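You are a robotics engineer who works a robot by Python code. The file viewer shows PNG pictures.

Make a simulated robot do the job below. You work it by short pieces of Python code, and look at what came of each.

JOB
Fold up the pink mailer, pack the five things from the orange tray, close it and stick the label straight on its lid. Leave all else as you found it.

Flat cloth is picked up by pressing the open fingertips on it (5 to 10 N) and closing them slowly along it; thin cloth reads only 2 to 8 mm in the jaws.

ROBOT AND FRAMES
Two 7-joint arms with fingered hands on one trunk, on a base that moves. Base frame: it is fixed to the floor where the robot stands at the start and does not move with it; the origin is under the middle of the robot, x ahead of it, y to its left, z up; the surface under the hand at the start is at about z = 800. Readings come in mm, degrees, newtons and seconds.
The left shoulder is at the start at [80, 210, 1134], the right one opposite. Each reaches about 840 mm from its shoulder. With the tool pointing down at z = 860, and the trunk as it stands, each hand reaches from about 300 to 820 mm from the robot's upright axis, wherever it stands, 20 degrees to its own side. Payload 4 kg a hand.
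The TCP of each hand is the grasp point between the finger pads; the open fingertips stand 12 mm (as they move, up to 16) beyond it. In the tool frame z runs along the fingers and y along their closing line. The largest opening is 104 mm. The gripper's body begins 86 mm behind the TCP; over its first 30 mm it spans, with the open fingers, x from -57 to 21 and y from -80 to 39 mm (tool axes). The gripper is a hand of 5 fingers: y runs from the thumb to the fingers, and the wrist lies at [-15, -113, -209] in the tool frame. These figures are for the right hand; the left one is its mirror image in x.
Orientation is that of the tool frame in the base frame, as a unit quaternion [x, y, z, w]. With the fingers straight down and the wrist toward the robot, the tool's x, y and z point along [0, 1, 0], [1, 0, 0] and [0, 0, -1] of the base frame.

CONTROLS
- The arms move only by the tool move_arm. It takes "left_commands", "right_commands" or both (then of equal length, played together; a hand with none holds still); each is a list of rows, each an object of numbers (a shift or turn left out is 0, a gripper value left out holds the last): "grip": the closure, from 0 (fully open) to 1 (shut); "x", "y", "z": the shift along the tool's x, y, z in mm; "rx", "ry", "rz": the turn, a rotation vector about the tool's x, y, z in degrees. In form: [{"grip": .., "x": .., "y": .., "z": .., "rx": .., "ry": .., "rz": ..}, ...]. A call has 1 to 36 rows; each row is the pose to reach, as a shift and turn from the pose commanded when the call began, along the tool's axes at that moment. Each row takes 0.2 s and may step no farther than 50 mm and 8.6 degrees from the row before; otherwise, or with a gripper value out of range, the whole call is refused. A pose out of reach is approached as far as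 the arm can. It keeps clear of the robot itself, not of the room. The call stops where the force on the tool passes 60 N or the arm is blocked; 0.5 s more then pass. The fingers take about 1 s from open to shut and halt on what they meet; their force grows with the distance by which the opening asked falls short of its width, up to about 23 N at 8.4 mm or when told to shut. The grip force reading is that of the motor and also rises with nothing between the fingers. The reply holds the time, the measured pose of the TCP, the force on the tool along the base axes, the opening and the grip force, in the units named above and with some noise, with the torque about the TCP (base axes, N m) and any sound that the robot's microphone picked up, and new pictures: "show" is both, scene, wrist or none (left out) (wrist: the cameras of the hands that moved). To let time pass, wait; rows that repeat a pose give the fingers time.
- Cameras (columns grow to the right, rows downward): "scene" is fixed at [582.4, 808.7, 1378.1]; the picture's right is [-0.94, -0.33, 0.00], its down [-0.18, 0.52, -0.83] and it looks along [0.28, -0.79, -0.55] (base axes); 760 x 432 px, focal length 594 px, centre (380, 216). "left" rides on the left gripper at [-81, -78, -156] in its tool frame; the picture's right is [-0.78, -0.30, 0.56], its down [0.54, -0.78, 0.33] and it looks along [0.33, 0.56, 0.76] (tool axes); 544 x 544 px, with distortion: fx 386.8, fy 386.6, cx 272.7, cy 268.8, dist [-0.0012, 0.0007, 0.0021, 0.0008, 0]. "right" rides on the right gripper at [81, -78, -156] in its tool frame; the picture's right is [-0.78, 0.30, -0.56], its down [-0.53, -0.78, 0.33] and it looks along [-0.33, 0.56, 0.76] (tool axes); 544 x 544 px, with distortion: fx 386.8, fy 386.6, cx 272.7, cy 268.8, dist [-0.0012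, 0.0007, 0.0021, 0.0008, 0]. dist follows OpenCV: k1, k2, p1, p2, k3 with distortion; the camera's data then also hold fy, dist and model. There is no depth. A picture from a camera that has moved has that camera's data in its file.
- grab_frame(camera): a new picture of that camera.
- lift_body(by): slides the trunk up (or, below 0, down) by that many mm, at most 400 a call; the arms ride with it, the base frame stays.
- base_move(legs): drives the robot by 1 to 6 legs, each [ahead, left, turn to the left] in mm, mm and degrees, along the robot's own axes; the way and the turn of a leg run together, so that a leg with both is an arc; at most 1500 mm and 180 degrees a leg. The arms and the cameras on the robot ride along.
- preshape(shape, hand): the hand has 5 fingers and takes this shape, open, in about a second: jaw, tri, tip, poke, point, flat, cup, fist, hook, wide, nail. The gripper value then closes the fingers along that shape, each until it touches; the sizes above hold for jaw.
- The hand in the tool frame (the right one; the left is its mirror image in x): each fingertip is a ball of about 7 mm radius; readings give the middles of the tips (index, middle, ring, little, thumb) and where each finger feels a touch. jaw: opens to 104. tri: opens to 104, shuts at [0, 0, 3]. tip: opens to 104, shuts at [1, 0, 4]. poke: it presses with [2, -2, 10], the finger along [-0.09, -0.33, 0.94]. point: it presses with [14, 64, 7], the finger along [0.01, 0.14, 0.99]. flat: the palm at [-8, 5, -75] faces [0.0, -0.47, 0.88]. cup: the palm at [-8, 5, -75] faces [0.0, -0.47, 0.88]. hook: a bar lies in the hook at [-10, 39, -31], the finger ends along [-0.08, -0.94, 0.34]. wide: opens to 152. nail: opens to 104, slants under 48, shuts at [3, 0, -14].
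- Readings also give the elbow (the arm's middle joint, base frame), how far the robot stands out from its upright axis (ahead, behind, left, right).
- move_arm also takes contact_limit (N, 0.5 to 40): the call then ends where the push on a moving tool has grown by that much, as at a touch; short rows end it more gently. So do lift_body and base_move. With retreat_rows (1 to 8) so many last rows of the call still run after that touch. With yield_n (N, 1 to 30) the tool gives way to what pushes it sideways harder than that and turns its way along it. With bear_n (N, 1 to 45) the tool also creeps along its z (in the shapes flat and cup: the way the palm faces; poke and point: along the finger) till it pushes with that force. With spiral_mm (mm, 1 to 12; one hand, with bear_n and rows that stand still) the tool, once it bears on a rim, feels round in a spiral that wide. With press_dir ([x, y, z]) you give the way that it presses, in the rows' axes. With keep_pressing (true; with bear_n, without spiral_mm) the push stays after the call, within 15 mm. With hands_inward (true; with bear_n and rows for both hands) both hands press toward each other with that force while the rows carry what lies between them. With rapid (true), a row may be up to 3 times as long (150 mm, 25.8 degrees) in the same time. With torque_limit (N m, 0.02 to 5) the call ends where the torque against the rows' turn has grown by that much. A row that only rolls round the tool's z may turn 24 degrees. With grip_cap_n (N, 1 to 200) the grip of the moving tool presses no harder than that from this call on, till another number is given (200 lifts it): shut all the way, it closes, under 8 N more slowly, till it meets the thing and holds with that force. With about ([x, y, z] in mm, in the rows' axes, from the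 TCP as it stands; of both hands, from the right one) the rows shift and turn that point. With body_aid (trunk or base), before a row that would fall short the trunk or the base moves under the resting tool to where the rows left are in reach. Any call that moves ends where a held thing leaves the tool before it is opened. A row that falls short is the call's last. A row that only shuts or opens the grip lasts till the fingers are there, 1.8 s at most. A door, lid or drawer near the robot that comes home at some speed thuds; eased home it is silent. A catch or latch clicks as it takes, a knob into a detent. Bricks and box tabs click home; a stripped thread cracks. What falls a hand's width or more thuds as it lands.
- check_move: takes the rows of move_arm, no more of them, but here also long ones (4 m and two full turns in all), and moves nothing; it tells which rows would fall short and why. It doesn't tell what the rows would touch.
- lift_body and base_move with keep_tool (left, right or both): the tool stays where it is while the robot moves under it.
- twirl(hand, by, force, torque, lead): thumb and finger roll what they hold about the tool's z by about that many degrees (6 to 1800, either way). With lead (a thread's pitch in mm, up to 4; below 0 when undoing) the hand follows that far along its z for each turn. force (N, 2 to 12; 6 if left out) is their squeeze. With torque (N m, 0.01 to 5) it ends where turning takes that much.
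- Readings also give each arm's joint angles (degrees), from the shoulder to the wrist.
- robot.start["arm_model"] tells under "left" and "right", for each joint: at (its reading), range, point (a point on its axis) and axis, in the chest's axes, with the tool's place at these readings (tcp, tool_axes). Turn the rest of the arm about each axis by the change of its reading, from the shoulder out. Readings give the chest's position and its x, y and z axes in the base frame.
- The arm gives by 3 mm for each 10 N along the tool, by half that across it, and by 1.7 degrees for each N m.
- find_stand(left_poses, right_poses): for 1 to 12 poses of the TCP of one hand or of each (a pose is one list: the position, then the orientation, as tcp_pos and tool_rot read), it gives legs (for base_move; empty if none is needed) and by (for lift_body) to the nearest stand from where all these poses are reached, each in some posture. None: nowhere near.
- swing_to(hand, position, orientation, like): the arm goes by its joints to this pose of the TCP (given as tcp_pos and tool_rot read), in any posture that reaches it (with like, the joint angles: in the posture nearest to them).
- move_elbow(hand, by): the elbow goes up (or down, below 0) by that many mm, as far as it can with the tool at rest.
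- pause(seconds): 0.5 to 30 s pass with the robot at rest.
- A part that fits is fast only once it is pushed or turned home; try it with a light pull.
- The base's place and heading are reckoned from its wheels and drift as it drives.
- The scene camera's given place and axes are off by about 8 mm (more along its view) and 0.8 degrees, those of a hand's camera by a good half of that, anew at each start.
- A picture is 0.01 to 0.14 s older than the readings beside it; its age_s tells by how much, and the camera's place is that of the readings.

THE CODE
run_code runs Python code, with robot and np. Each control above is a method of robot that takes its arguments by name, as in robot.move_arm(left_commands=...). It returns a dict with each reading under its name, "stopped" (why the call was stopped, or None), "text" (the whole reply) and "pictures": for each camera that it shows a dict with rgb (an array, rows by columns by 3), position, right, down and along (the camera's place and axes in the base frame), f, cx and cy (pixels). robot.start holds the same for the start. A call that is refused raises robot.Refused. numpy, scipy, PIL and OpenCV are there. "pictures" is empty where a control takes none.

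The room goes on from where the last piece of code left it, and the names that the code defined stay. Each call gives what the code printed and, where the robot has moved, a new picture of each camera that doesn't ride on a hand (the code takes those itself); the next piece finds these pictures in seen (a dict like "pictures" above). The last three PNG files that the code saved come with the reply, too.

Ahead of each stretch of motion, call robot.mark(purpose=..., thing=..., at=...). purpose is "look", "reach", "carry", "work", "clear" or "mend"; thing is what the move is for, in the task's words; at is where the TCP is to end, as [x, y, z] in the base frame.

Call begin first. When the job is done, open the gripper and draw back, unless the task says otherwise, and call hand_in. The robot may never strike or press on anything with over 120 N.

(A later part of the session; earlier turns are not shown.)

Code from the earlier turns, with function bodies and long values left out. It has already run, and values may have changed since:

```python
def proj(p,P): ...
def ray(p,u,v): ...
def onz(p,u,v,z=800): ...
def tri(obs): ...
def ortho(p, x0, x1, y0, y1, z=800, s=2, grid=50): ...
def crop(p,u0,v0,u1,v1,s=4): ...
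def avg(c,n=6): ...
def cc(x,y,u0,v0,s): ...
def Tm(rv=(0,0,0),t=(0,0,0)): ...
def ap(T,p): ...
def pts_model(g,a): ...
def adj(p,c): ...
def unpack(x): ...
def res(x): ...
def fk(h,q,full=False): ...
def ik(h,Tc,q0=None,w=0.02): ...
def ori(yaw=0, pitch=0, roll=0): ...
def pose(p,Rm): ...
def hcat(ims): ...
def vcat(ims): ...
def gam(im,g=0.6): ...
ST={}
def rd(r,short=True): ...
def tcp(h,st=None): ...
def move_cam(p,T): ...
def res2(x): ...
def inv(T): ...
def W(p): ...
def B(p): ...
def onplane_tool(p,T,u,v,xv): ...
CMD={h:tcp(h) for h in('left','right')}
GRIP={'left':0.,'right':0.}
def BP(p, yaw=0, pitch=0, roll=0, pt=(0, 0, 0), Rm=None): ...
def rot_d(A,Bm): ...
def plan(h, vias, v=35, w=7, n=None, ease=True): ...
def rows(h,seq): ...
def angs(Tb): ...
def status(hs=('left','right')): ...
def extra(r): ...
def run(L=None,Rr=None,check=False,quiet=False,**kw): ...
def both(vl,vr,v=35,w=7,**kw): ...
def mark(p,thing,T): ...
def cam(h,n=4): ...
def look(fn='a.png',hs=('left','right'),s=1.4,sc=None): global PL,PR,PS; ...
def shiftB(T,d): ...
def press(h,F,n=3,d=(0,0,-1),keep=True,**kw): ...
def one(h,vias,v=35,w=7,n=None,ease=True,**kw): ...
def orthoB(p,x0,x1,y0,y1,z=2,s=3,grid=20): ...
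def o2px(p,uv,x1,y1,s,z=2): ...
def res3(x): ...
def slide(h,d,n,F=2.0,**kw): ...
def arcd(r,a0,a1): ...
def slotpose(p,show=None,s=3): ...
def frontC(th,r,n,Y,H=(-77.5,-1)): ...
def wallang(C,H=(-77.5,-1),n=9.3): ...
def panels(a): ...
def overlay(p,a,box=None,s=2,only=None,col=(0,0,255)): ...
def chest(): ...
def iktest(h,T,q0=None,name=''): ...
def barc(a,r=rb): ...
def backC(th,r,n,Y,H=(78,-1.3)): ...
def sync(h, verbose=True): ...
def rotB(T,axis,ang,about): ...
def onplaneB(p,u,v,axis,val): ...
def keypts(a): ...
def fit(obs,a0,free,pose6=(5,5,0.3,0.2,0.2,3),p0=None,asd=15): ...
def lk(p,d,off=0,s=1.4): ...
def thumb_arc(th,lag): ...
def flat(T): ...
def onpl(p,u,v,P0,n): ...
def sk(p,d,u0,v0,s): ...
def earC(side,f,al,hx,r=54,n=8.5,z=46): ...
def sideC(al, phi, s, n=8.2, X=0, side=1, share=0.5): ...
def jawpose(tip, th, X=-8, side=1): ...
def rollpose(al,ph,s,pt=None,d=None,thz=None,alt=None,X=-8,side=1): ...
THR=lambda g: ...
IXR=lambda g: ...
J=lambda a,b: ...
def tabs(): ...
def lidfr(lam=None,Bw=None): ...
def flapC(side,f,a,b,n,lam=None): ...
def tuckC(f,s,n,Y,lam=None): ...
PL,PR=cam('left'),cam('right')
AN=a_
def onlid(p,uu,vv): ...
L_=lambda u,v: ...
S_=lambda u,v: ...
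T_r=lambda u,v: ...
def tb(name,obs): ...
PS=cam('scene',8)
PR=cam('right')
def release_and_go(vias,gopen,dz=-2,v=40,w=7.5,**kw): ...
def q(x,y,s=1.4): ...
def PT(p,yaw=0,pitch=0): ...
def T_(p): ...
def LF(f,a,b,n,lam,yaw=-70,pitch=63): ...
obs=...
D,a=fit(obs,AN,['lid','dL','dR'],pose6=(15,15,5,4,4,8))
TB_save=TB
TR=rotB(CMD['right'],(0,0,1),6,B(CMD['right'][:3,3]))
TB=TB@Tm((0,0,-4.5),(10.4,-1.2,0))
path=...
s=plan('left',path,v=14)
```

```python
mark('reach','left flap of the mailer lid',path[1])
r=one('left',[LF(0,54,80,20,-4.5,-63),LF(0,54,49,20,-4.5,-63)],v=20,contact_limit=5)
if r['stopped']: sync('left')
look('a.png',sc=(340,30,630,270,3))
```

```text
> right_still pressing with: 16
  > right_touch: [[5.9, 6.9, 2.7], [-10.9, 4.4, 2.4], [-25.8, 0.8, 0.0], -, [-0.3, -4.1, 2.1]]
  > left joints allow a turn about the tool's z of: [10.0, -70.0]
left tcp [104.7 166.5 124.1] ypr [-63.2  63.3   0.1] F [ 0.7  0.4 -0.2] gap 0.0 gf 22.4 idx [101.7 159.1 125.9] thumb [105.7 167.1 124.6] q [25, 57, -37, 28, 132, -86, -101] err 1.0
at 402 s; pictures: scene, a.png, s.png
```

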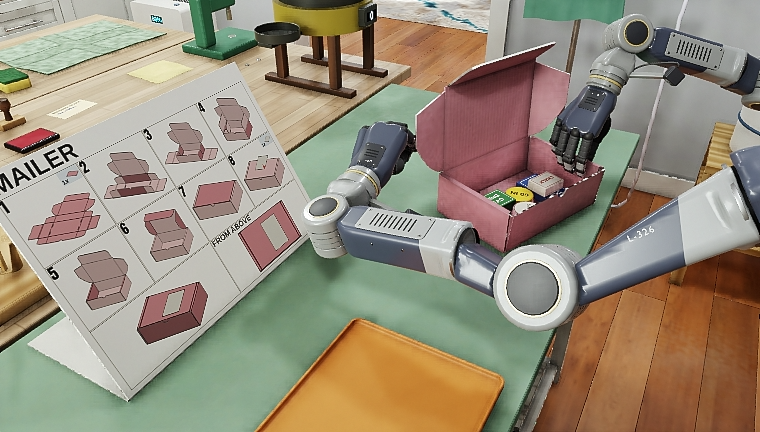

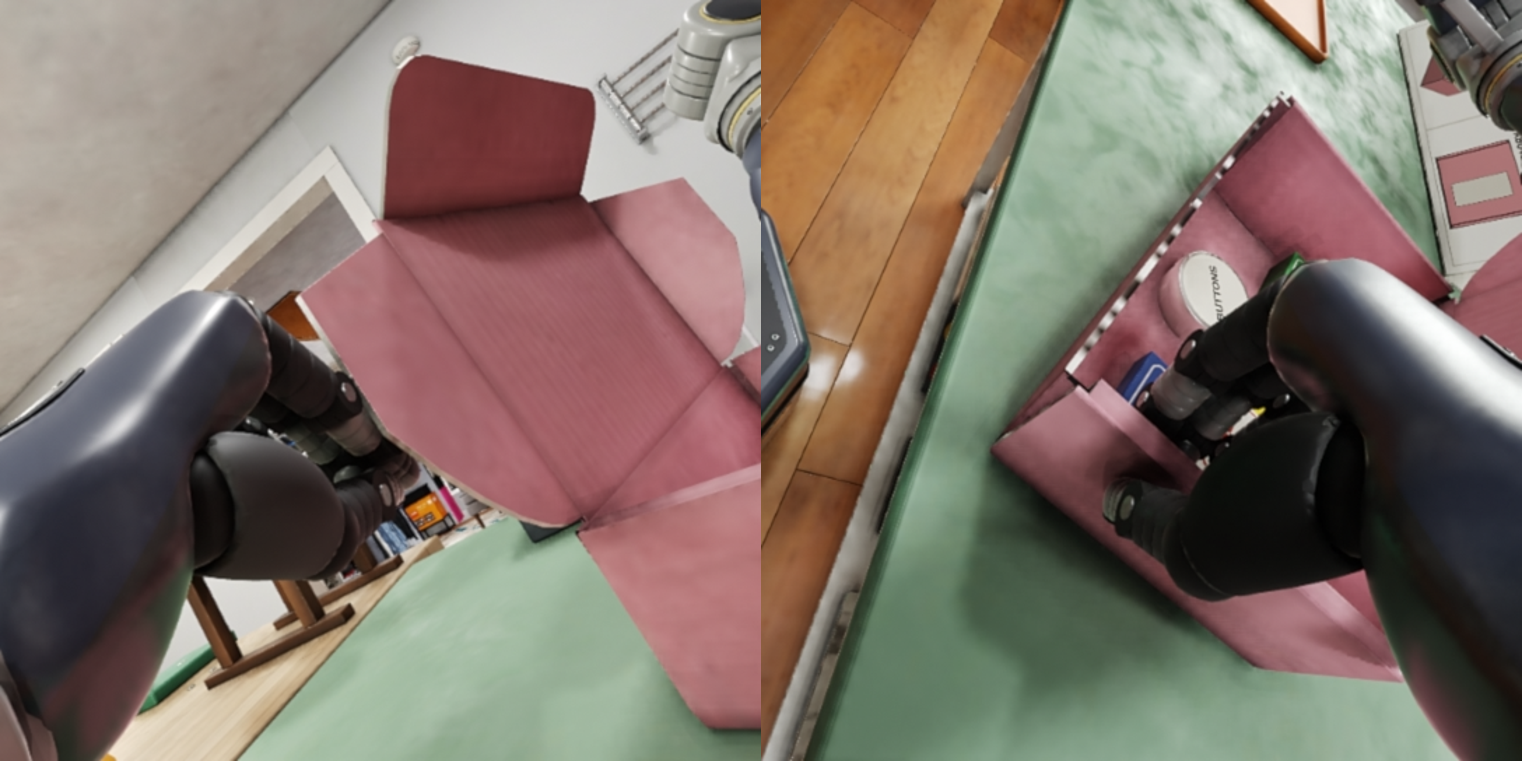

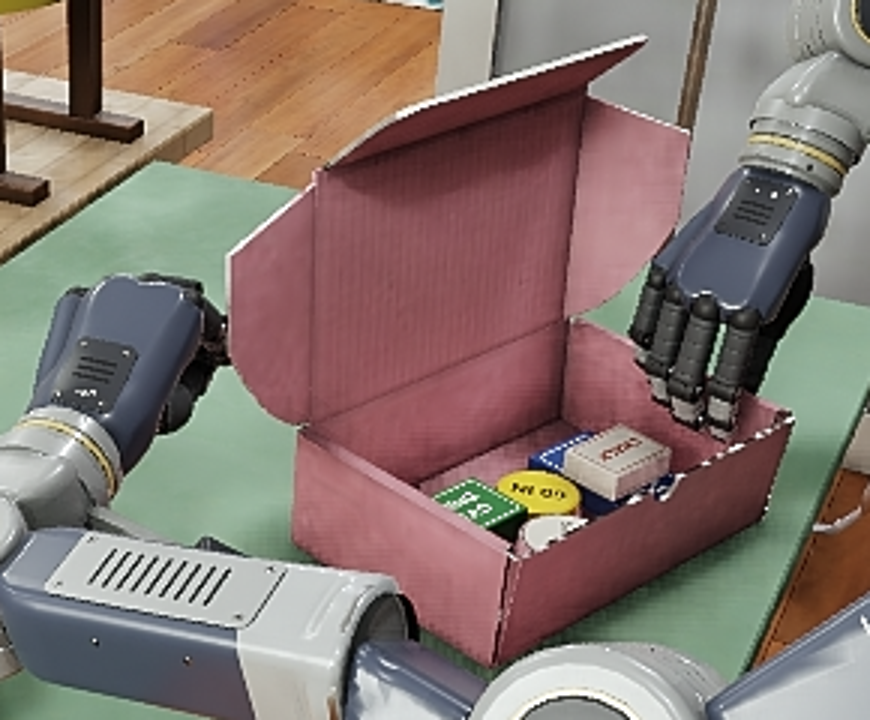

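```python
mark('work','left flap of the mailer lid',path[-1])
r=one('left',[LF(0,54,46,11,-2,-64),LF(12,54,44,11,1,-66),LF(32,54,43,10,2,-68),LF(55,54,43,9,1,-70)],v=12,contact_limit=12)
if r['stopped']: sync('left')
look('a.png',sc=(340,30,630,270,3))
```

```text
> right_still pressing with: 16
  > right_touch: [[5.2, 6.2, 3.0], [-10.2, 4.5, 3.0], [-27.4, 1.7, -0.3], [-42.3, 1.3, -12.8], [-0.9, -5.5, 1.9]]
  > left joints allow a turn about the tool's z of: [30.0, -240.0]
left tcp [ 50.9 150.6 125. ] ypr [-69.8  63.2  -0. ] F [ 1.5  2.9 -0.1] gap 0.0 gf 22.6 idx [ 47.  143.5 126.8] thumb [ 52.9 151.2 125.9] q [32, 50, -40, 42, 130, -89, -95] err 0.8
at 407 s; pictures: scene, a.png, s.png
```

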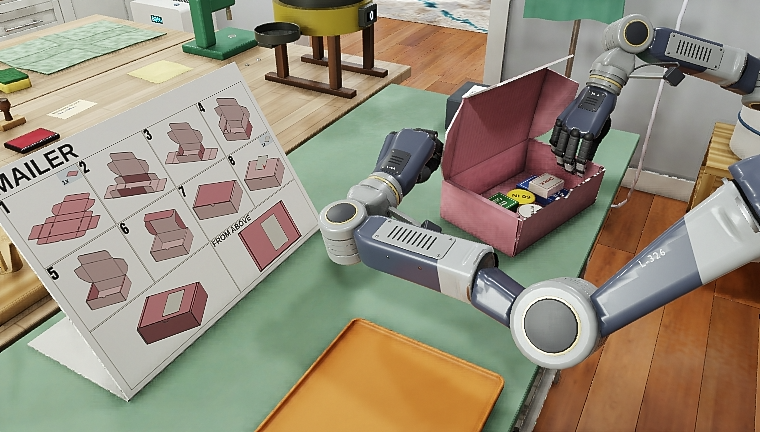

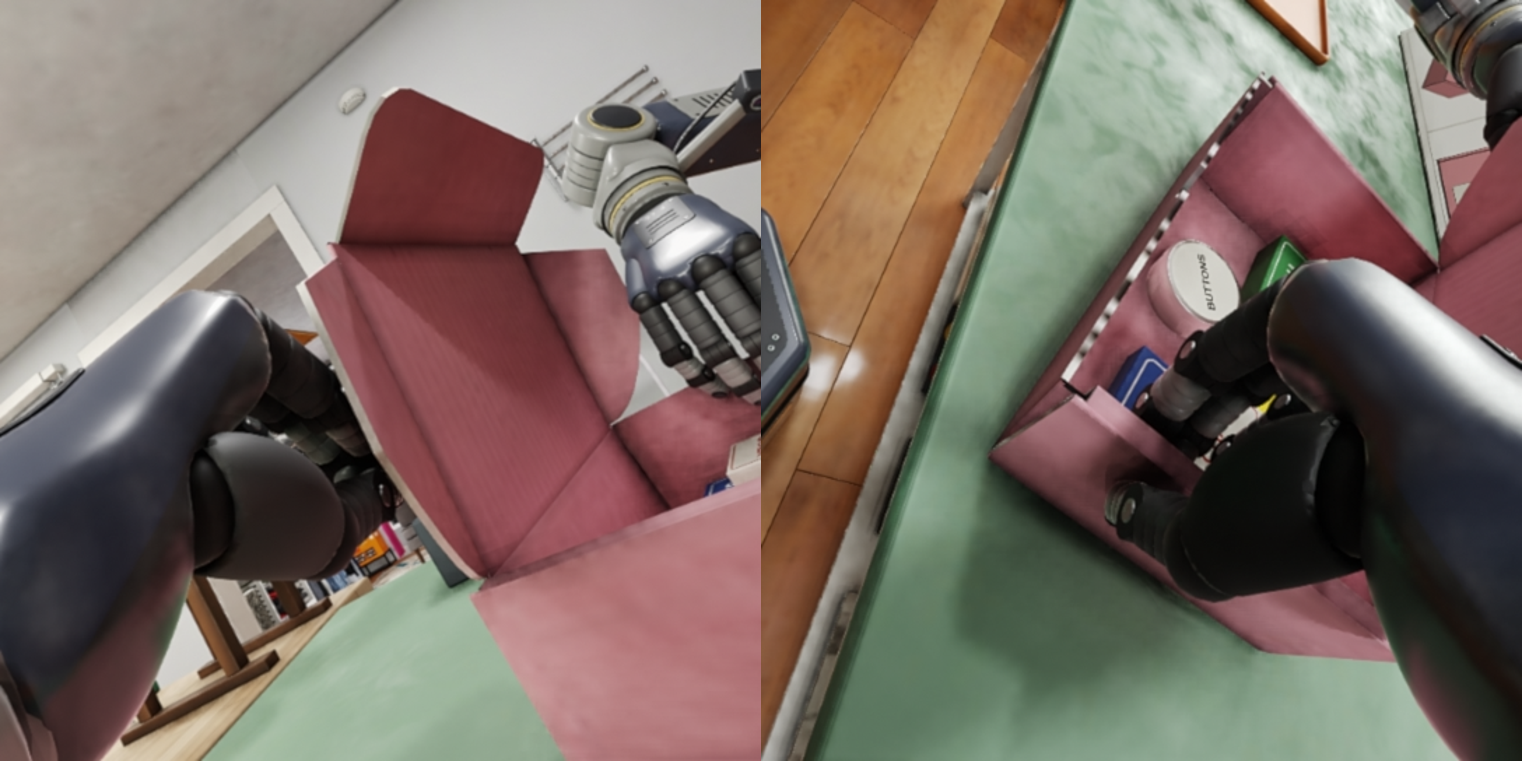

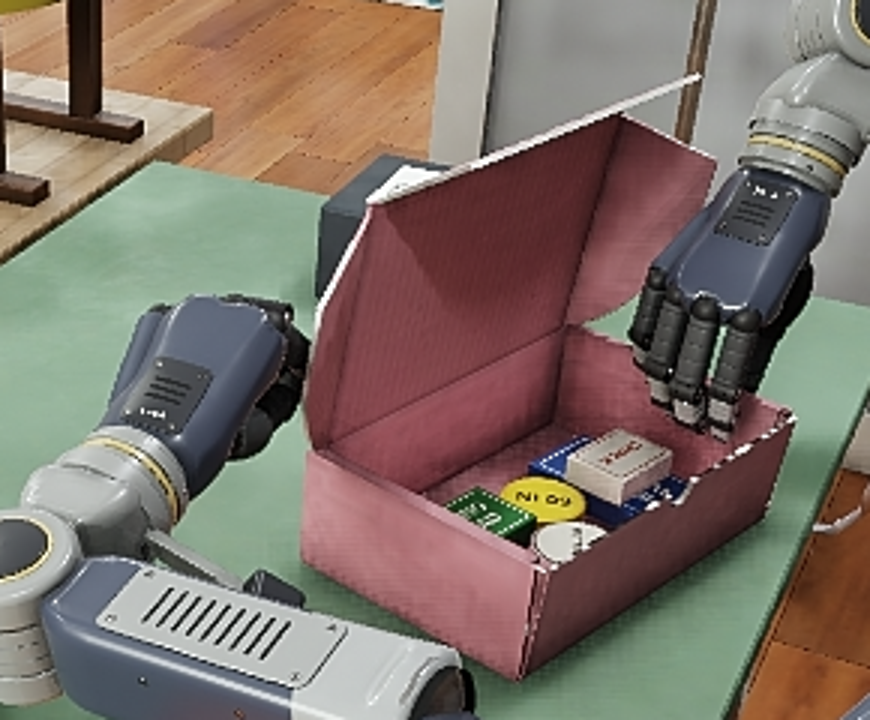

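```python
obs=lk(PL,{'lid1L':(331,246),'d1L':(301,286),'outLB':(473,598),'lid0R':(612,425),'lid1R':(520,250),'d1R':(606,249)})+lk(PR,{'outLF':(1273,79),'baseRF':(990,457),'outRF':(1073,397),'baseRB':(1258,650)},761)+sk(PS,{'outLB':(304,452),'baseLB':(302,562),'outLF':(534,566),'baseLF':(520,680),'lid1L':(371,205),'lid1R':(620,114),'d1R':(716,158)},340,30,3)
D,a=fit(obs,AN,['lid','dL','dR'],pose6=(15,15,2,2,2,8),asd=40)
TB_save=TB; TB=TB@D
hcat([overlay(PS,a,(380,30,630,270),3),overlay(PL,a,(190,40,544,480),2)]).save('b.png')
TB=TB_save
```

```text
pose [-7.6  1.8 -2.   0.2 -0.2  3.9] angles {'lid': 7.2, 'dL': 22.4, 'dR': 44.2} res px [1.4 2.  5.8 1.8 2.6 0.4 1.7 6.6 1.6 5.4 1.1 2.4 1.3 0.3 1.6 2.9 1.3]
at 407 s; pictures: b.png
```

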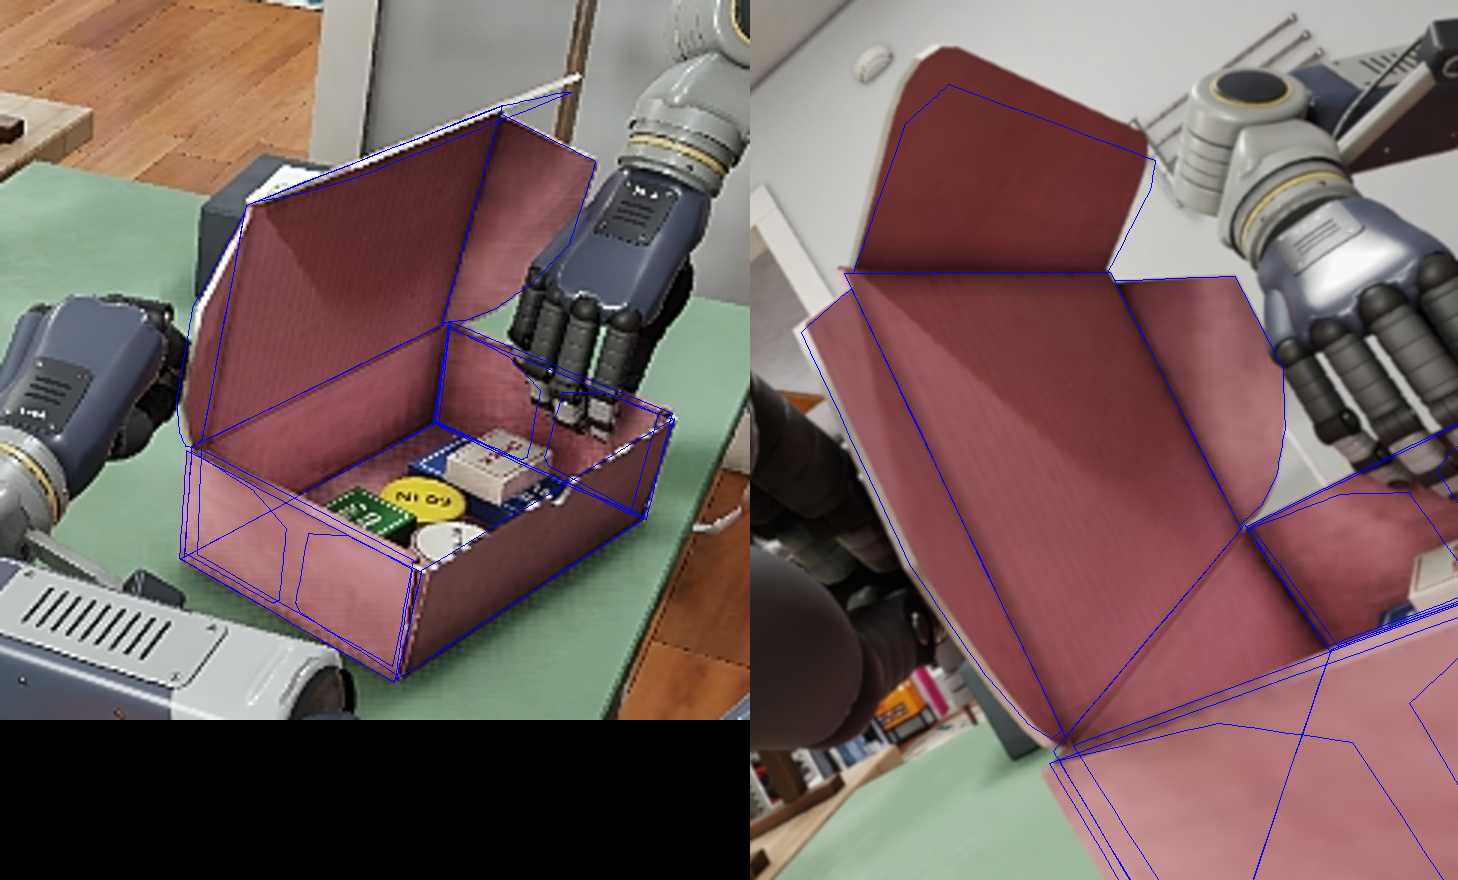

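```python
TB=TB@Tm((0,0,3.9),(-7.6,1.8,0)); AN.update(lid=7.2,dL=22.4,dR=44.2)
def onflap(p,side,f,lam):
    H,u,m=lidfr(lam); f=np.radians(f); y=np.array([0,side,0.]); d=p-H-110*y
    return np.array([d@u,d@(y*np.cos(f)+m*np.sin(f)),d@(-m*np.cos(f)+y*np.sin(f))])
status()
tips=B(ap(tcp('left'),ST['left_fingertips']))
print([onflap(t,1,22.4,7.2).round(1) for t in tips])
print(onflap(B(ap(tcp('left'),[[-6,19,-12]]))[0],1,22.4,7.2),onflap(B(ap(tcp('left'),[[-6,29,-35]]))[0],1,22.4,7.2))
```

```text
left tcp [ 68.4 144.5 125. ] ypr [-73.7  63.2  -0. ] F [ 1.7  2.8 -0.1] gap 0.0 gf 22.6 idx [ 64.1 137.7 126.8] thumb [ 70.5 144.9 125.9] q [32, 50, -40, 42, 130, -89, -95] err 0.8
right tcp [ -40.2 -116.3   53.5] ypr [96.4  0.2 -0.1] F [-2.  -1.1 16.1] gap 6.3 gf 23.6 idx [ -46.3 -107.4   50.8] thumb [ -37.7 -125.9   51.8] q [52, 60, -76, 96, 89, -81, -50] err 2.4
[array([52.4, 28.4,  3.7]), array([49. , 26.7, 20.5]), array([50.1, 28.2, 38.5]), array([57.3, 36.2, 55.5]), array([50.7, 32.7, 12.3])]
[73.  34.8  7. ] [92.8 49.8 10.9]
at 407 s; pictures: none, as the robot has not moved
```

```python
vias=[LF(24,52,38,9,6,-73),LF(38,52,44,9.5,5,-72),LF(58,53,44,9,4,-70),LF(80,54,43,8.5,2,-70),LF(103,56,42,8.5,0,-70)]
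mark('work','left flap of the mailer lid',vias[-1])
r=one('left',vias,v=12,contact_limit=12)
if r['stopped']: sync('left')
look('a.png',sc=(340,30,630,270,3))
```

```text
> right_still pressing with: 16
  > right_touch: [[8.1, 5.3, 4.3], [-10.9, 3.3, 2.3], [-27.1, 3.5, 0.0], [-43.1, 1.2, -12.5], [-1.0, -5.5, 2.0]]
  > left joints allow a turn about the tool's z of: [90.0, -240.0]
left tcp [ 38.1 119.1 127.5] ypr [-69.9  63.1   0.2] F [0.2 3.3 0.4] gap 0.0 gf 23.4 idx [ 36.1 112.2 129.9] thumb [ 40.1 119.7 128.4] q [38, 40, -41, 61, 125, -81, -89] err 2.8
at 412 s; pictures: scene, a.png, s.png
```

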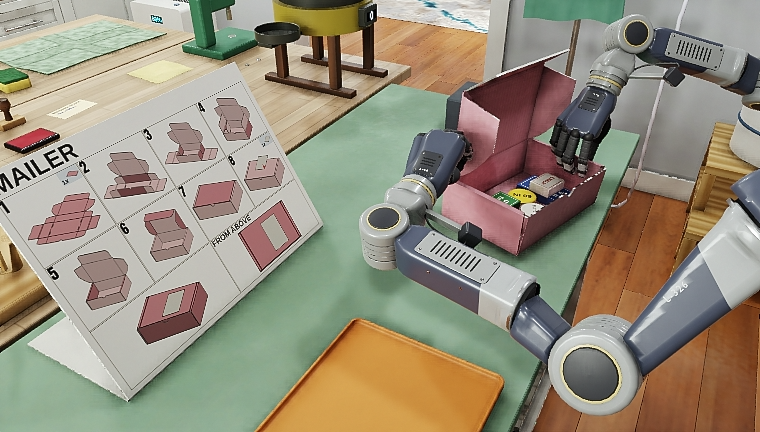

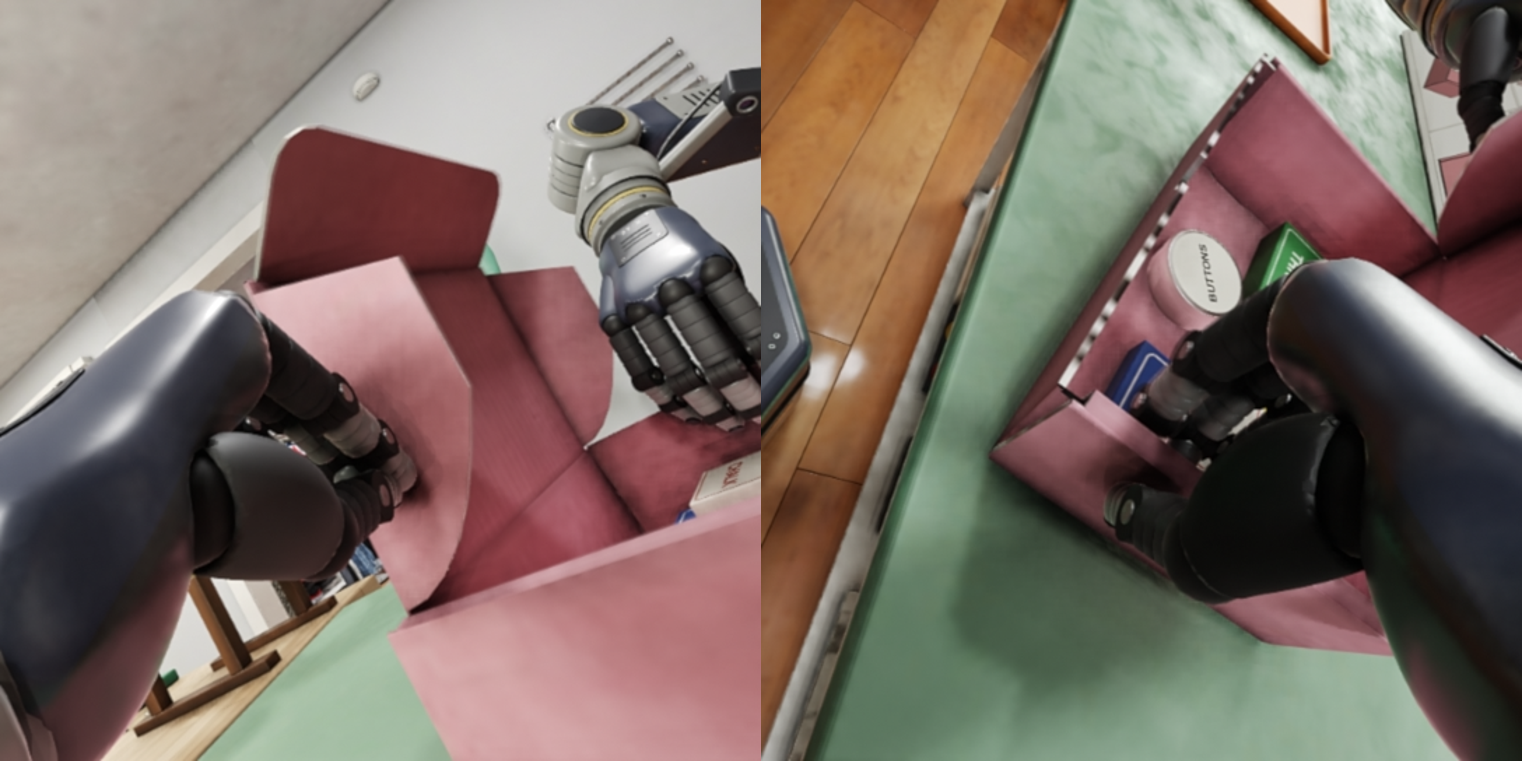

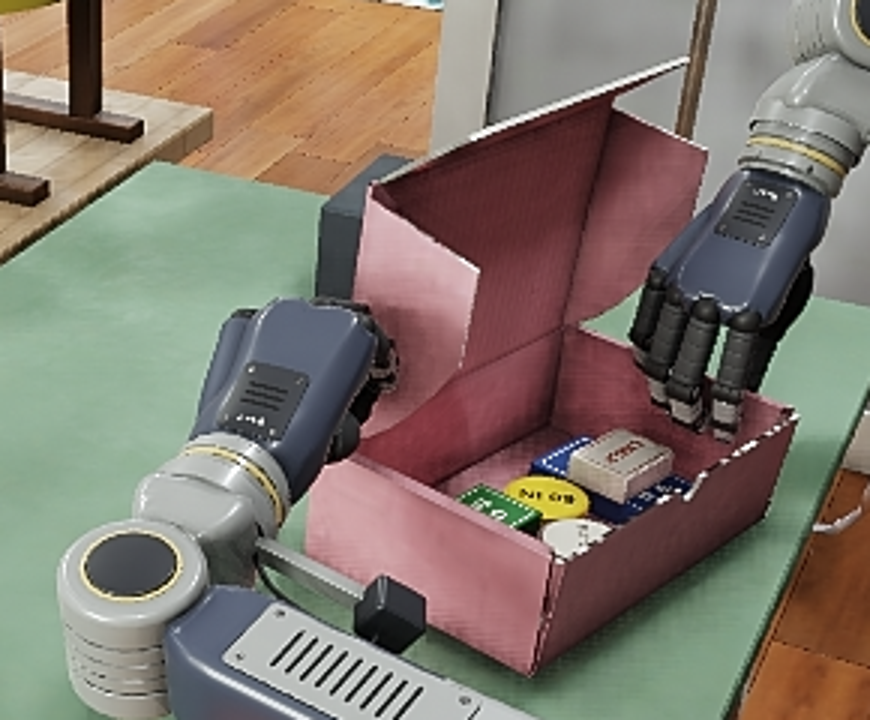

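```python
AN['dL']=100
obs=lk(PL,{'lid1L':(248,285),'d1L':(400,257),'d2L':(471,385),'outLB':(388,634),'lid0R':(586,449),'lid1R':(487,272),'d1R':(572,267)})+lk(PR,{'outLF':(1277,62),'baseRF':(990,457),'outRF':(1071,399),'baseRB':(1256,641)},761)+sk(PS,{'baseLB':(306,555),'outLF':(552,556),'baseLF':(531,676),'lid1L':(371,184),'lid1R':(612,104),'d1R':(708,150),'d1L':(477,268)},340,30,3)
D,a=fit(obs,AN,['lid','dL','dR'],pose6=(15,15,3,3,3,8),asd=40)
TB_save=TB; TB=TB@D
hcat([overlay(PS,a,(380,30,630,270),3),overlay(PL,a,(160,40,544,500),2)]).save('b.png')
TB=TB_save
print(B(ST['left_elbow']),B(ST['right_elbow']))
```

```text
pose [-3.5  1.3  1.4  2.1 -0.8  1.7] angles {'lid': 2.6, 'dL': 108.0, 'dR': 41.9} res px [ 1.5  2.5  1.5  6.4  1.2  3.   1.2  1.4  8.2  2.5 10.9  1.7  2.3  0.5  1.   2.2  0.3  0.6]
[-324.   297.7   88.9] [-206.4 -446.2  176.6]
at 412 s; pictures: b.png
```

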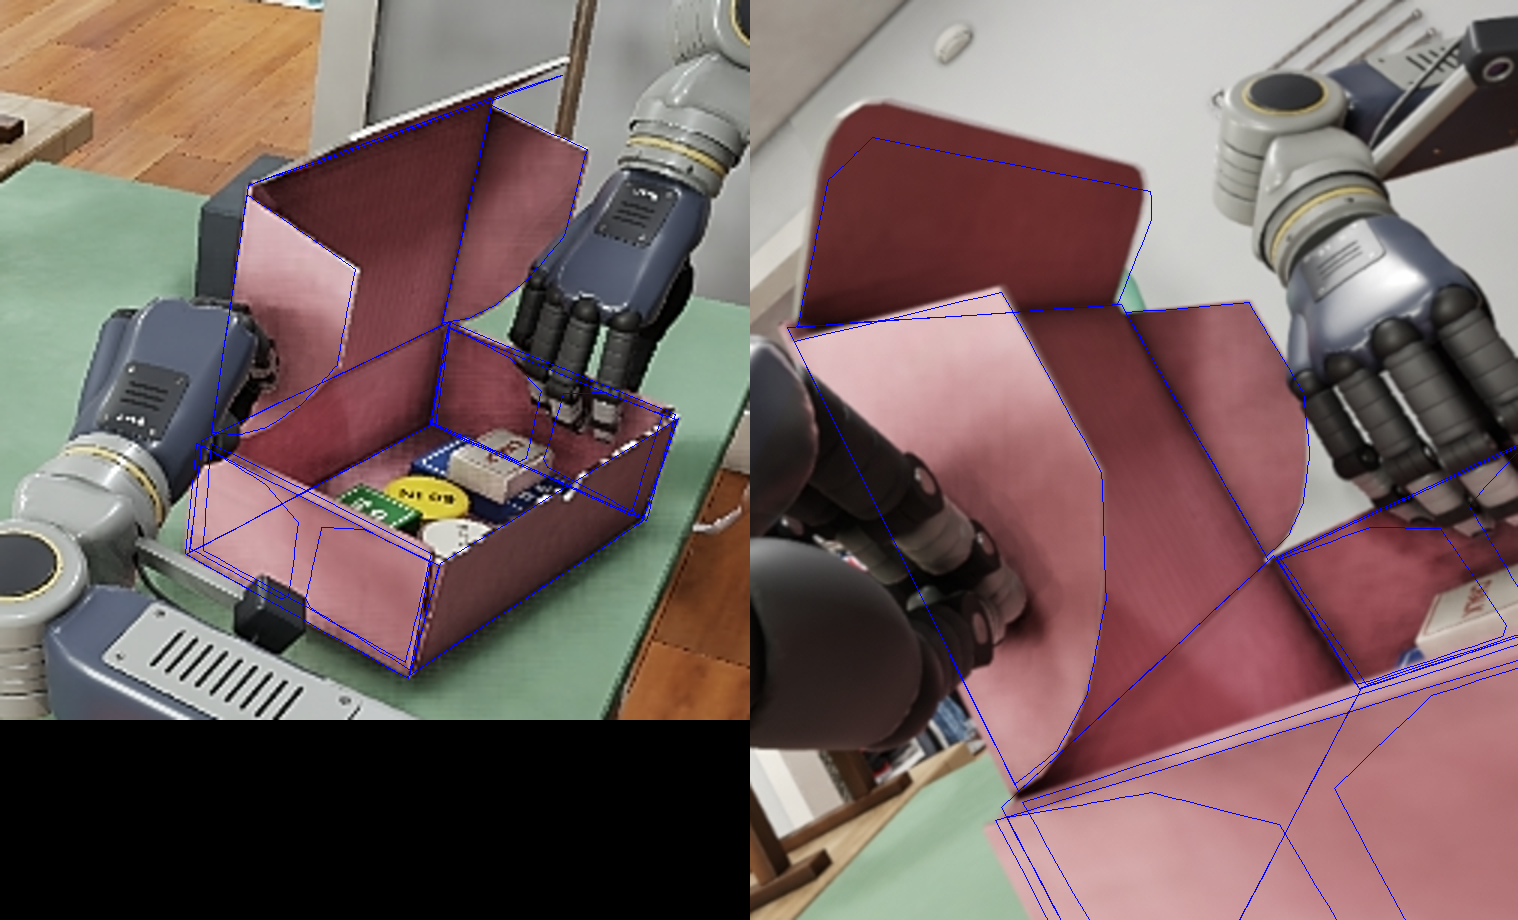

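```python
TB=TB@Tm((0,0,1.7),(-3.5,2.0,0)); AN.update(lid=1,dL=52,dR=43)
vias=[LF(78,58,41,9,1,-69),LF(52,75,38,12,1,-67),LF(48,112,33,15,1,-65)]
mark('reach','left flap of the mailer lid',vias[-1])
r=one('left',vias,v=22)
sync('right')
look('a.png',sc=(340,30,630,270,3))
```

```text
> right_still pressing with: 16
  > right_touch: [[7.8, 6.0, 3.2], [-10.9, 4.2, 3.6], [-26.8, 3.4, 0.2], [-43.7, 1.8, -12.5], [0.6, -4.7, 3.1]]
  > left joints allow a turn about the tool's z of: [100.0, -230.0]
left tcp [ 64.3 151.9 182.2] ypr [-65.1  63.2  -0.1] F [-0.4 -0.1  1.2] gap 0.0 gf 23.2 idx [ 62.9 144.8 184.6] thumb [ 66.2 152.6 183.1] q [42, 44, -41, 66, 125, -75, -82] err 1.4
sync right cmd-measured [-1.7 -1.6 -7. ] 0.35 cmd-tracked [-0.4 -1.6 -9.2] 0.56
at 415 s; pictures: scene, a.png, s.png
```

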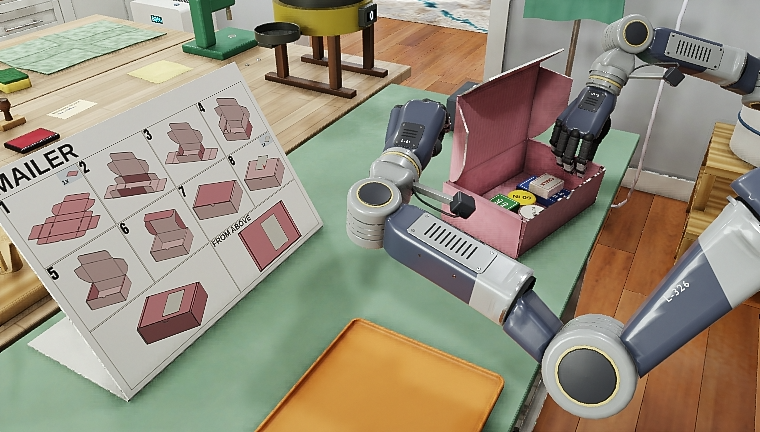

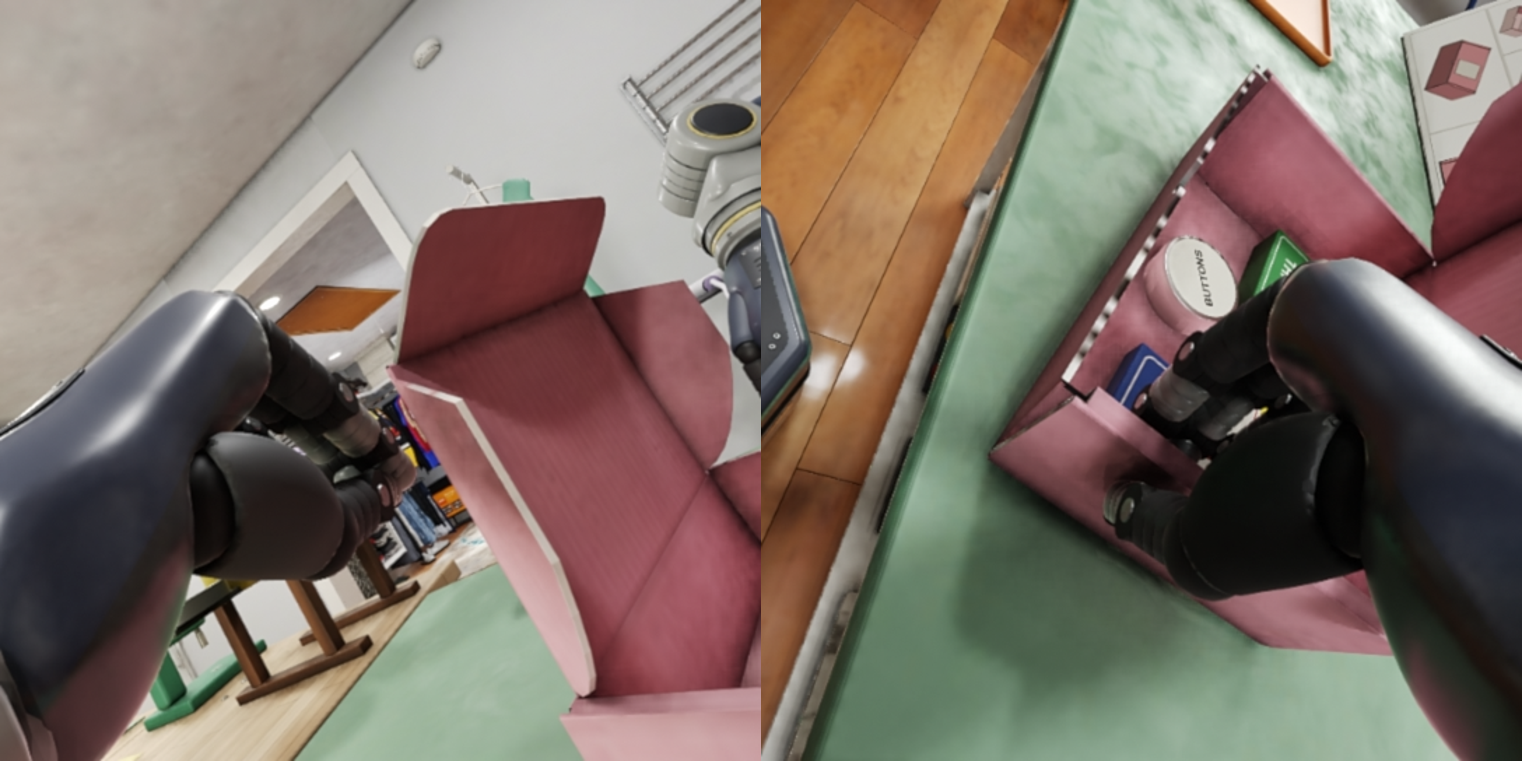

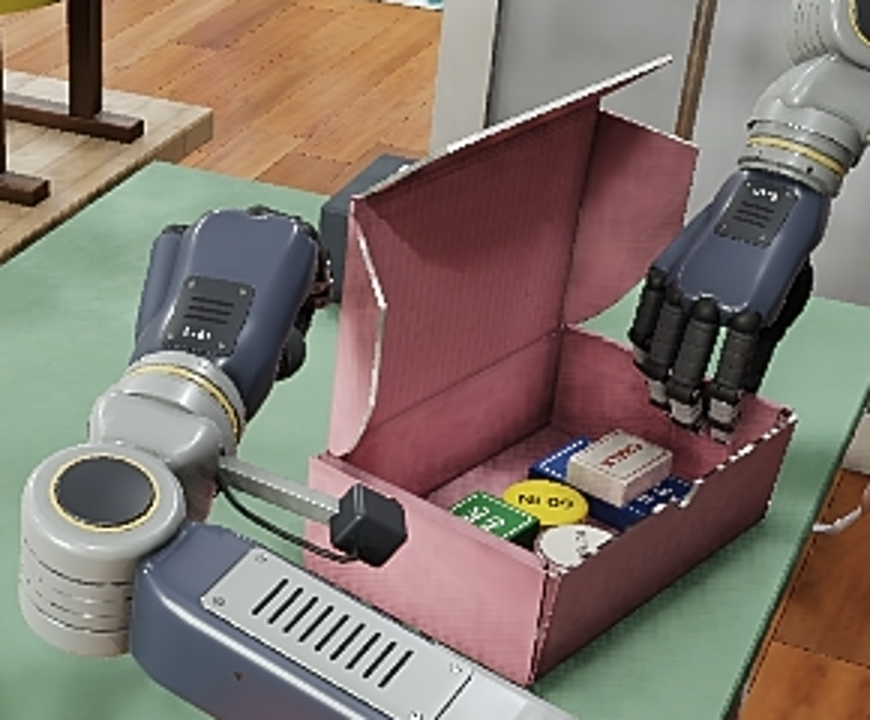

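```python
IXRr=np.array([6.,7,3.5])
def RF(f,a,b,n,lam,yaw=65,pitch=63): return BP(flapC(-1,f,a,b,n,lam),yaw,pitch,0,IXRr)
Tm0=tcp('right'); Tun=shiftB(CMD['right'],(1.5,1.5,7))
viasR=[(shiftB(Tun,(-3,0,42)),0.62),(BP((-42,-180,135),84,25),0.7),(BP((5,-212,175),70,55),0.95),(RF(43,112,70,24,1),1.0),(RF(43,112,33,16,1),1.0)]
C0=CMD['right']; CMD['right']=Tun; GRIP['right']=0.62
sR=[(Tun,1.0),(Tun,0.62),(Tun,0.62)]+plan('right',viasR,v=30,w=7)
CMD['right']=C0; GRIP['right']=1.0
r=run(None,sR,check=True)
qq=None
for v_ in viasR: qq=iktest('right',v_[0],qq)
for lam in (0,30,62): 
    qq=iktest('right',RF(100,105,30,8.4,lam),qq); iktest('left',LF(100,105,30,8.4,lam,-65))
```

```text
CHECK 18 every row is in reach
right fingertips at the last pose, as now bent (base frame): [[626.0, -257.0, 992.0], [636.0, -270.0, 991.0], [643.0, -285.0, 992.0], [643.0, -305.0, 996.0], [622.0, -267.0, 976.0]]
 [ 50.  65. -72.  96.  93. -84. -46.] err 0.0 elbow [-201. -441.  199.] wrist [ -16. -229.  304.]
 [ 70.  50. -63.  98. 105. -85. -58.] err 0.0 elbow [-299. -454.  135.] wrist [ -47. -372.  277.]
 [ 74.  36. -53.  89. 118. -79. -70.] err 0.0 elbow [-336. -404.   83.] wrist [ -62. -439.  202.]
 [ 66.  33. -51.  85. 121. -70. -76.] err 0.0 elbow [-320. -385.   75.] wrist [ -38. -408.  176.]
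 [ 60.  34. -51.  84. 121. -64. -77.] err 0.0 elbow [-303. -382.   78.] wrist [ -19. -375.  177.]
 [ 61.  29. -53.  90. 116. -61. -76.] err 0.0 elbow [-318. -365.   66.] wrist [ -37. -343.  170.]
 [ 42.  39. -42.  72. 122. -71. -81.] err 0.0 elbow [-325.  314.   91.] wrist [-36. 343. 170.]
 [ 71.  16. -55.  97. 109. -70. -77.] err 0.0 elbow [-368. -317.   42.] wrist [ -85. -343.  141.]
 [ 50.  29. -44.  80. 118. -75. -81.] err 0.0 elbow [-370.  290.   63.] wrist [-85. 343. 141.]
 [ 76.   4. -52.  94. 102. -81. -85.] err 0.0 elbow [-396. -257.   33.] wrist [-114. -343.   87.]
 [ 54.  21. -44.  79. 114. -82. -87.] err 0.0 elbow [-399.  259.   47.] wrist [-113.  343.   88.]
at 417 s; pictures: scene
```

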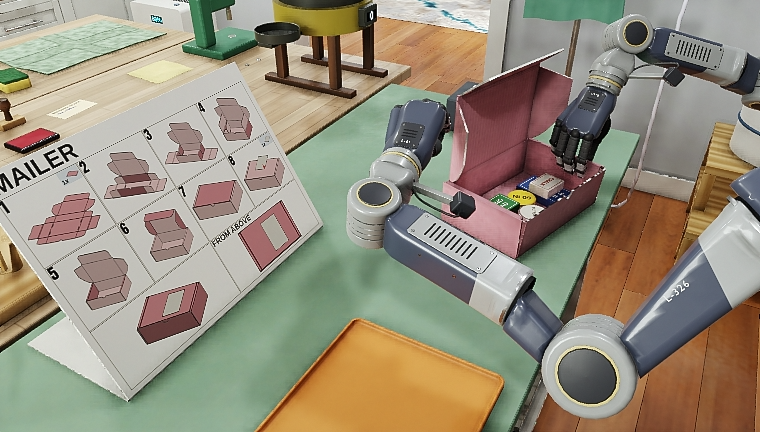

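```python
mark('reach','right flap of the mailer lid',viasR[-1][0])
r=run(None,sR,grip_cap_n=200)
print(ST['right_fingertips'],ST['left_fingertips'])
look('a.png',sc=(340,30,630,270,3))
```

```text
> right joints allow a turn about the tool's z of: [210.0, -120.0]
right tcp [  69.4 -155.6  181.7] ypr [65.1 62.8  0.3] F [ 1.  -0.5  0.5] gap 0.0 gf 23.1 idx [  64.5 -146.8  183.1] thumb [  70.5 -154.8  181. ] q [61, 35, -52, 85, 121, -64, -77] err 2.9
[[8.2, 3.9, 4.7], [-10.8, 1.2, 2.3], [-28.7, 4.9, -0.3], [-43.0, 6.3, -12.0], [-0.7, 0.0, 1.4]] [[-4.2, 4.8, 4.1], [11.0, 2.7, 4.5], [28.5, 3.9, 0.0], [43.6, 7.1, -12.9], [2.1, 0.9, -0.3]]
at 424 s; pictures: scene, a.png, s.png
```

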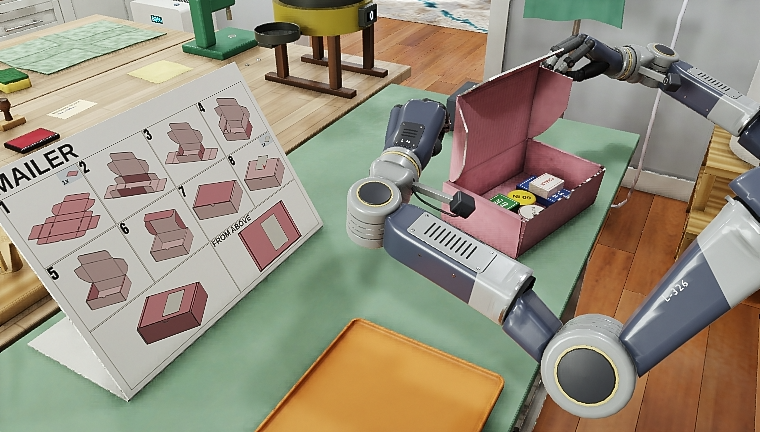

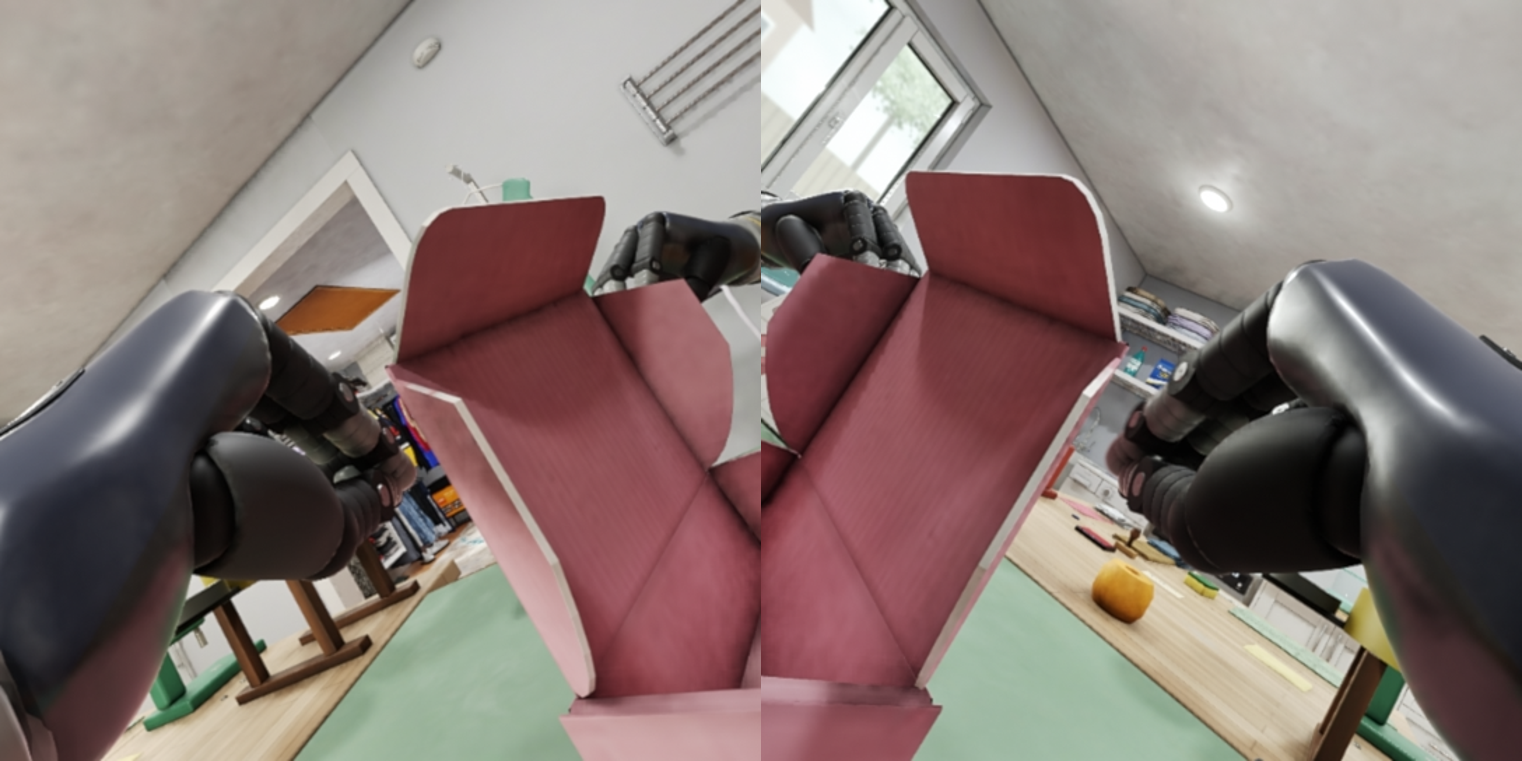

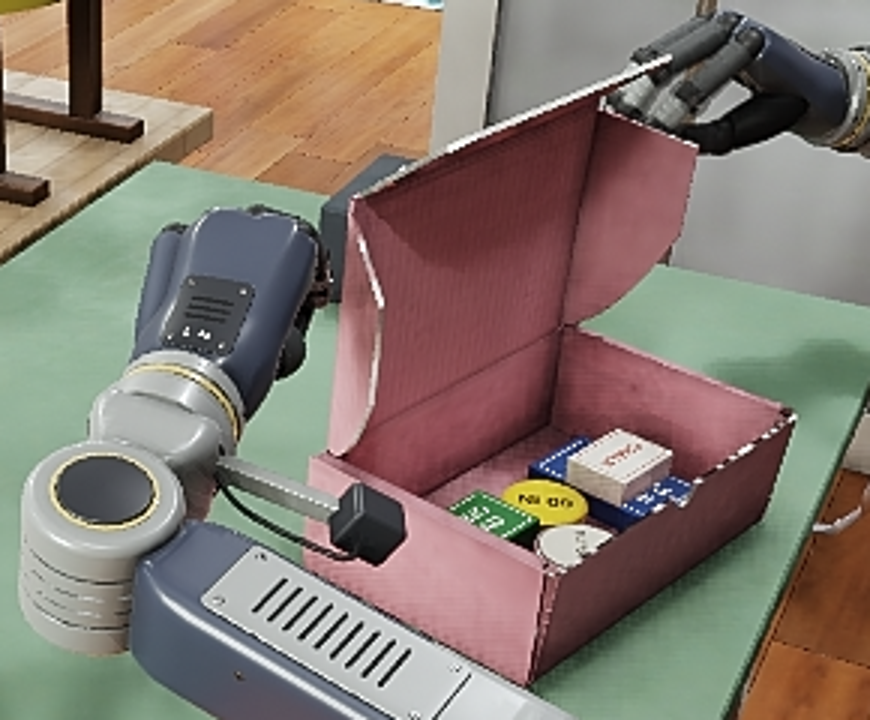

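```python
obs=lk(PL,{'lid1L':(390,368),'d1L':(461,401),'d2L':(556,563),'outLB':(561,719),'lid0R':(708,470),'lid1R':(589,292),'d1R':(684,280)})+lk(PR,{'lid1R':(1126,346),'d1R':(1089,396),'outRB':(940,707),'lid0L':(801,455),'lid1L':(924,272),'d1L':(819,254)},761)+sk(PS,{'outLB':(311,459),'outLF':(548,568),'baseLF':(531,685),'lid1L':(352,197),'lid1R':(600,105),'d1R':(697,147),'d1L':(381,305),'outRF':(793,412)},340,30,3)
D,a=fit(obs,AN,['lid','dL','dR'],pose6=(15,15,1,0.5,0.5,8),asd=40)
TB_save=TB; TB=TB@D
hcat([overlay(PL,a,(230,100,544,544),2),overlay(PR,a,(0,100,330,544),2)]).save('b.png')
TB=TB_save
```

```text
pose [-1.4  1.6 -0.5  0.1  0.4  0.2] angles {'lid': 2.4, 'dL': 55.4, 'dR': 43.2} res px [0.9 0.3 0.9 6.1 1.8 2.4 0.6 0.2 0.9 3.1 3.2 3.3 1.  0.4 2.2 0.3 2.  2.2 0.8 2.2 0.6]
at 424 s; pictures: b.png
```

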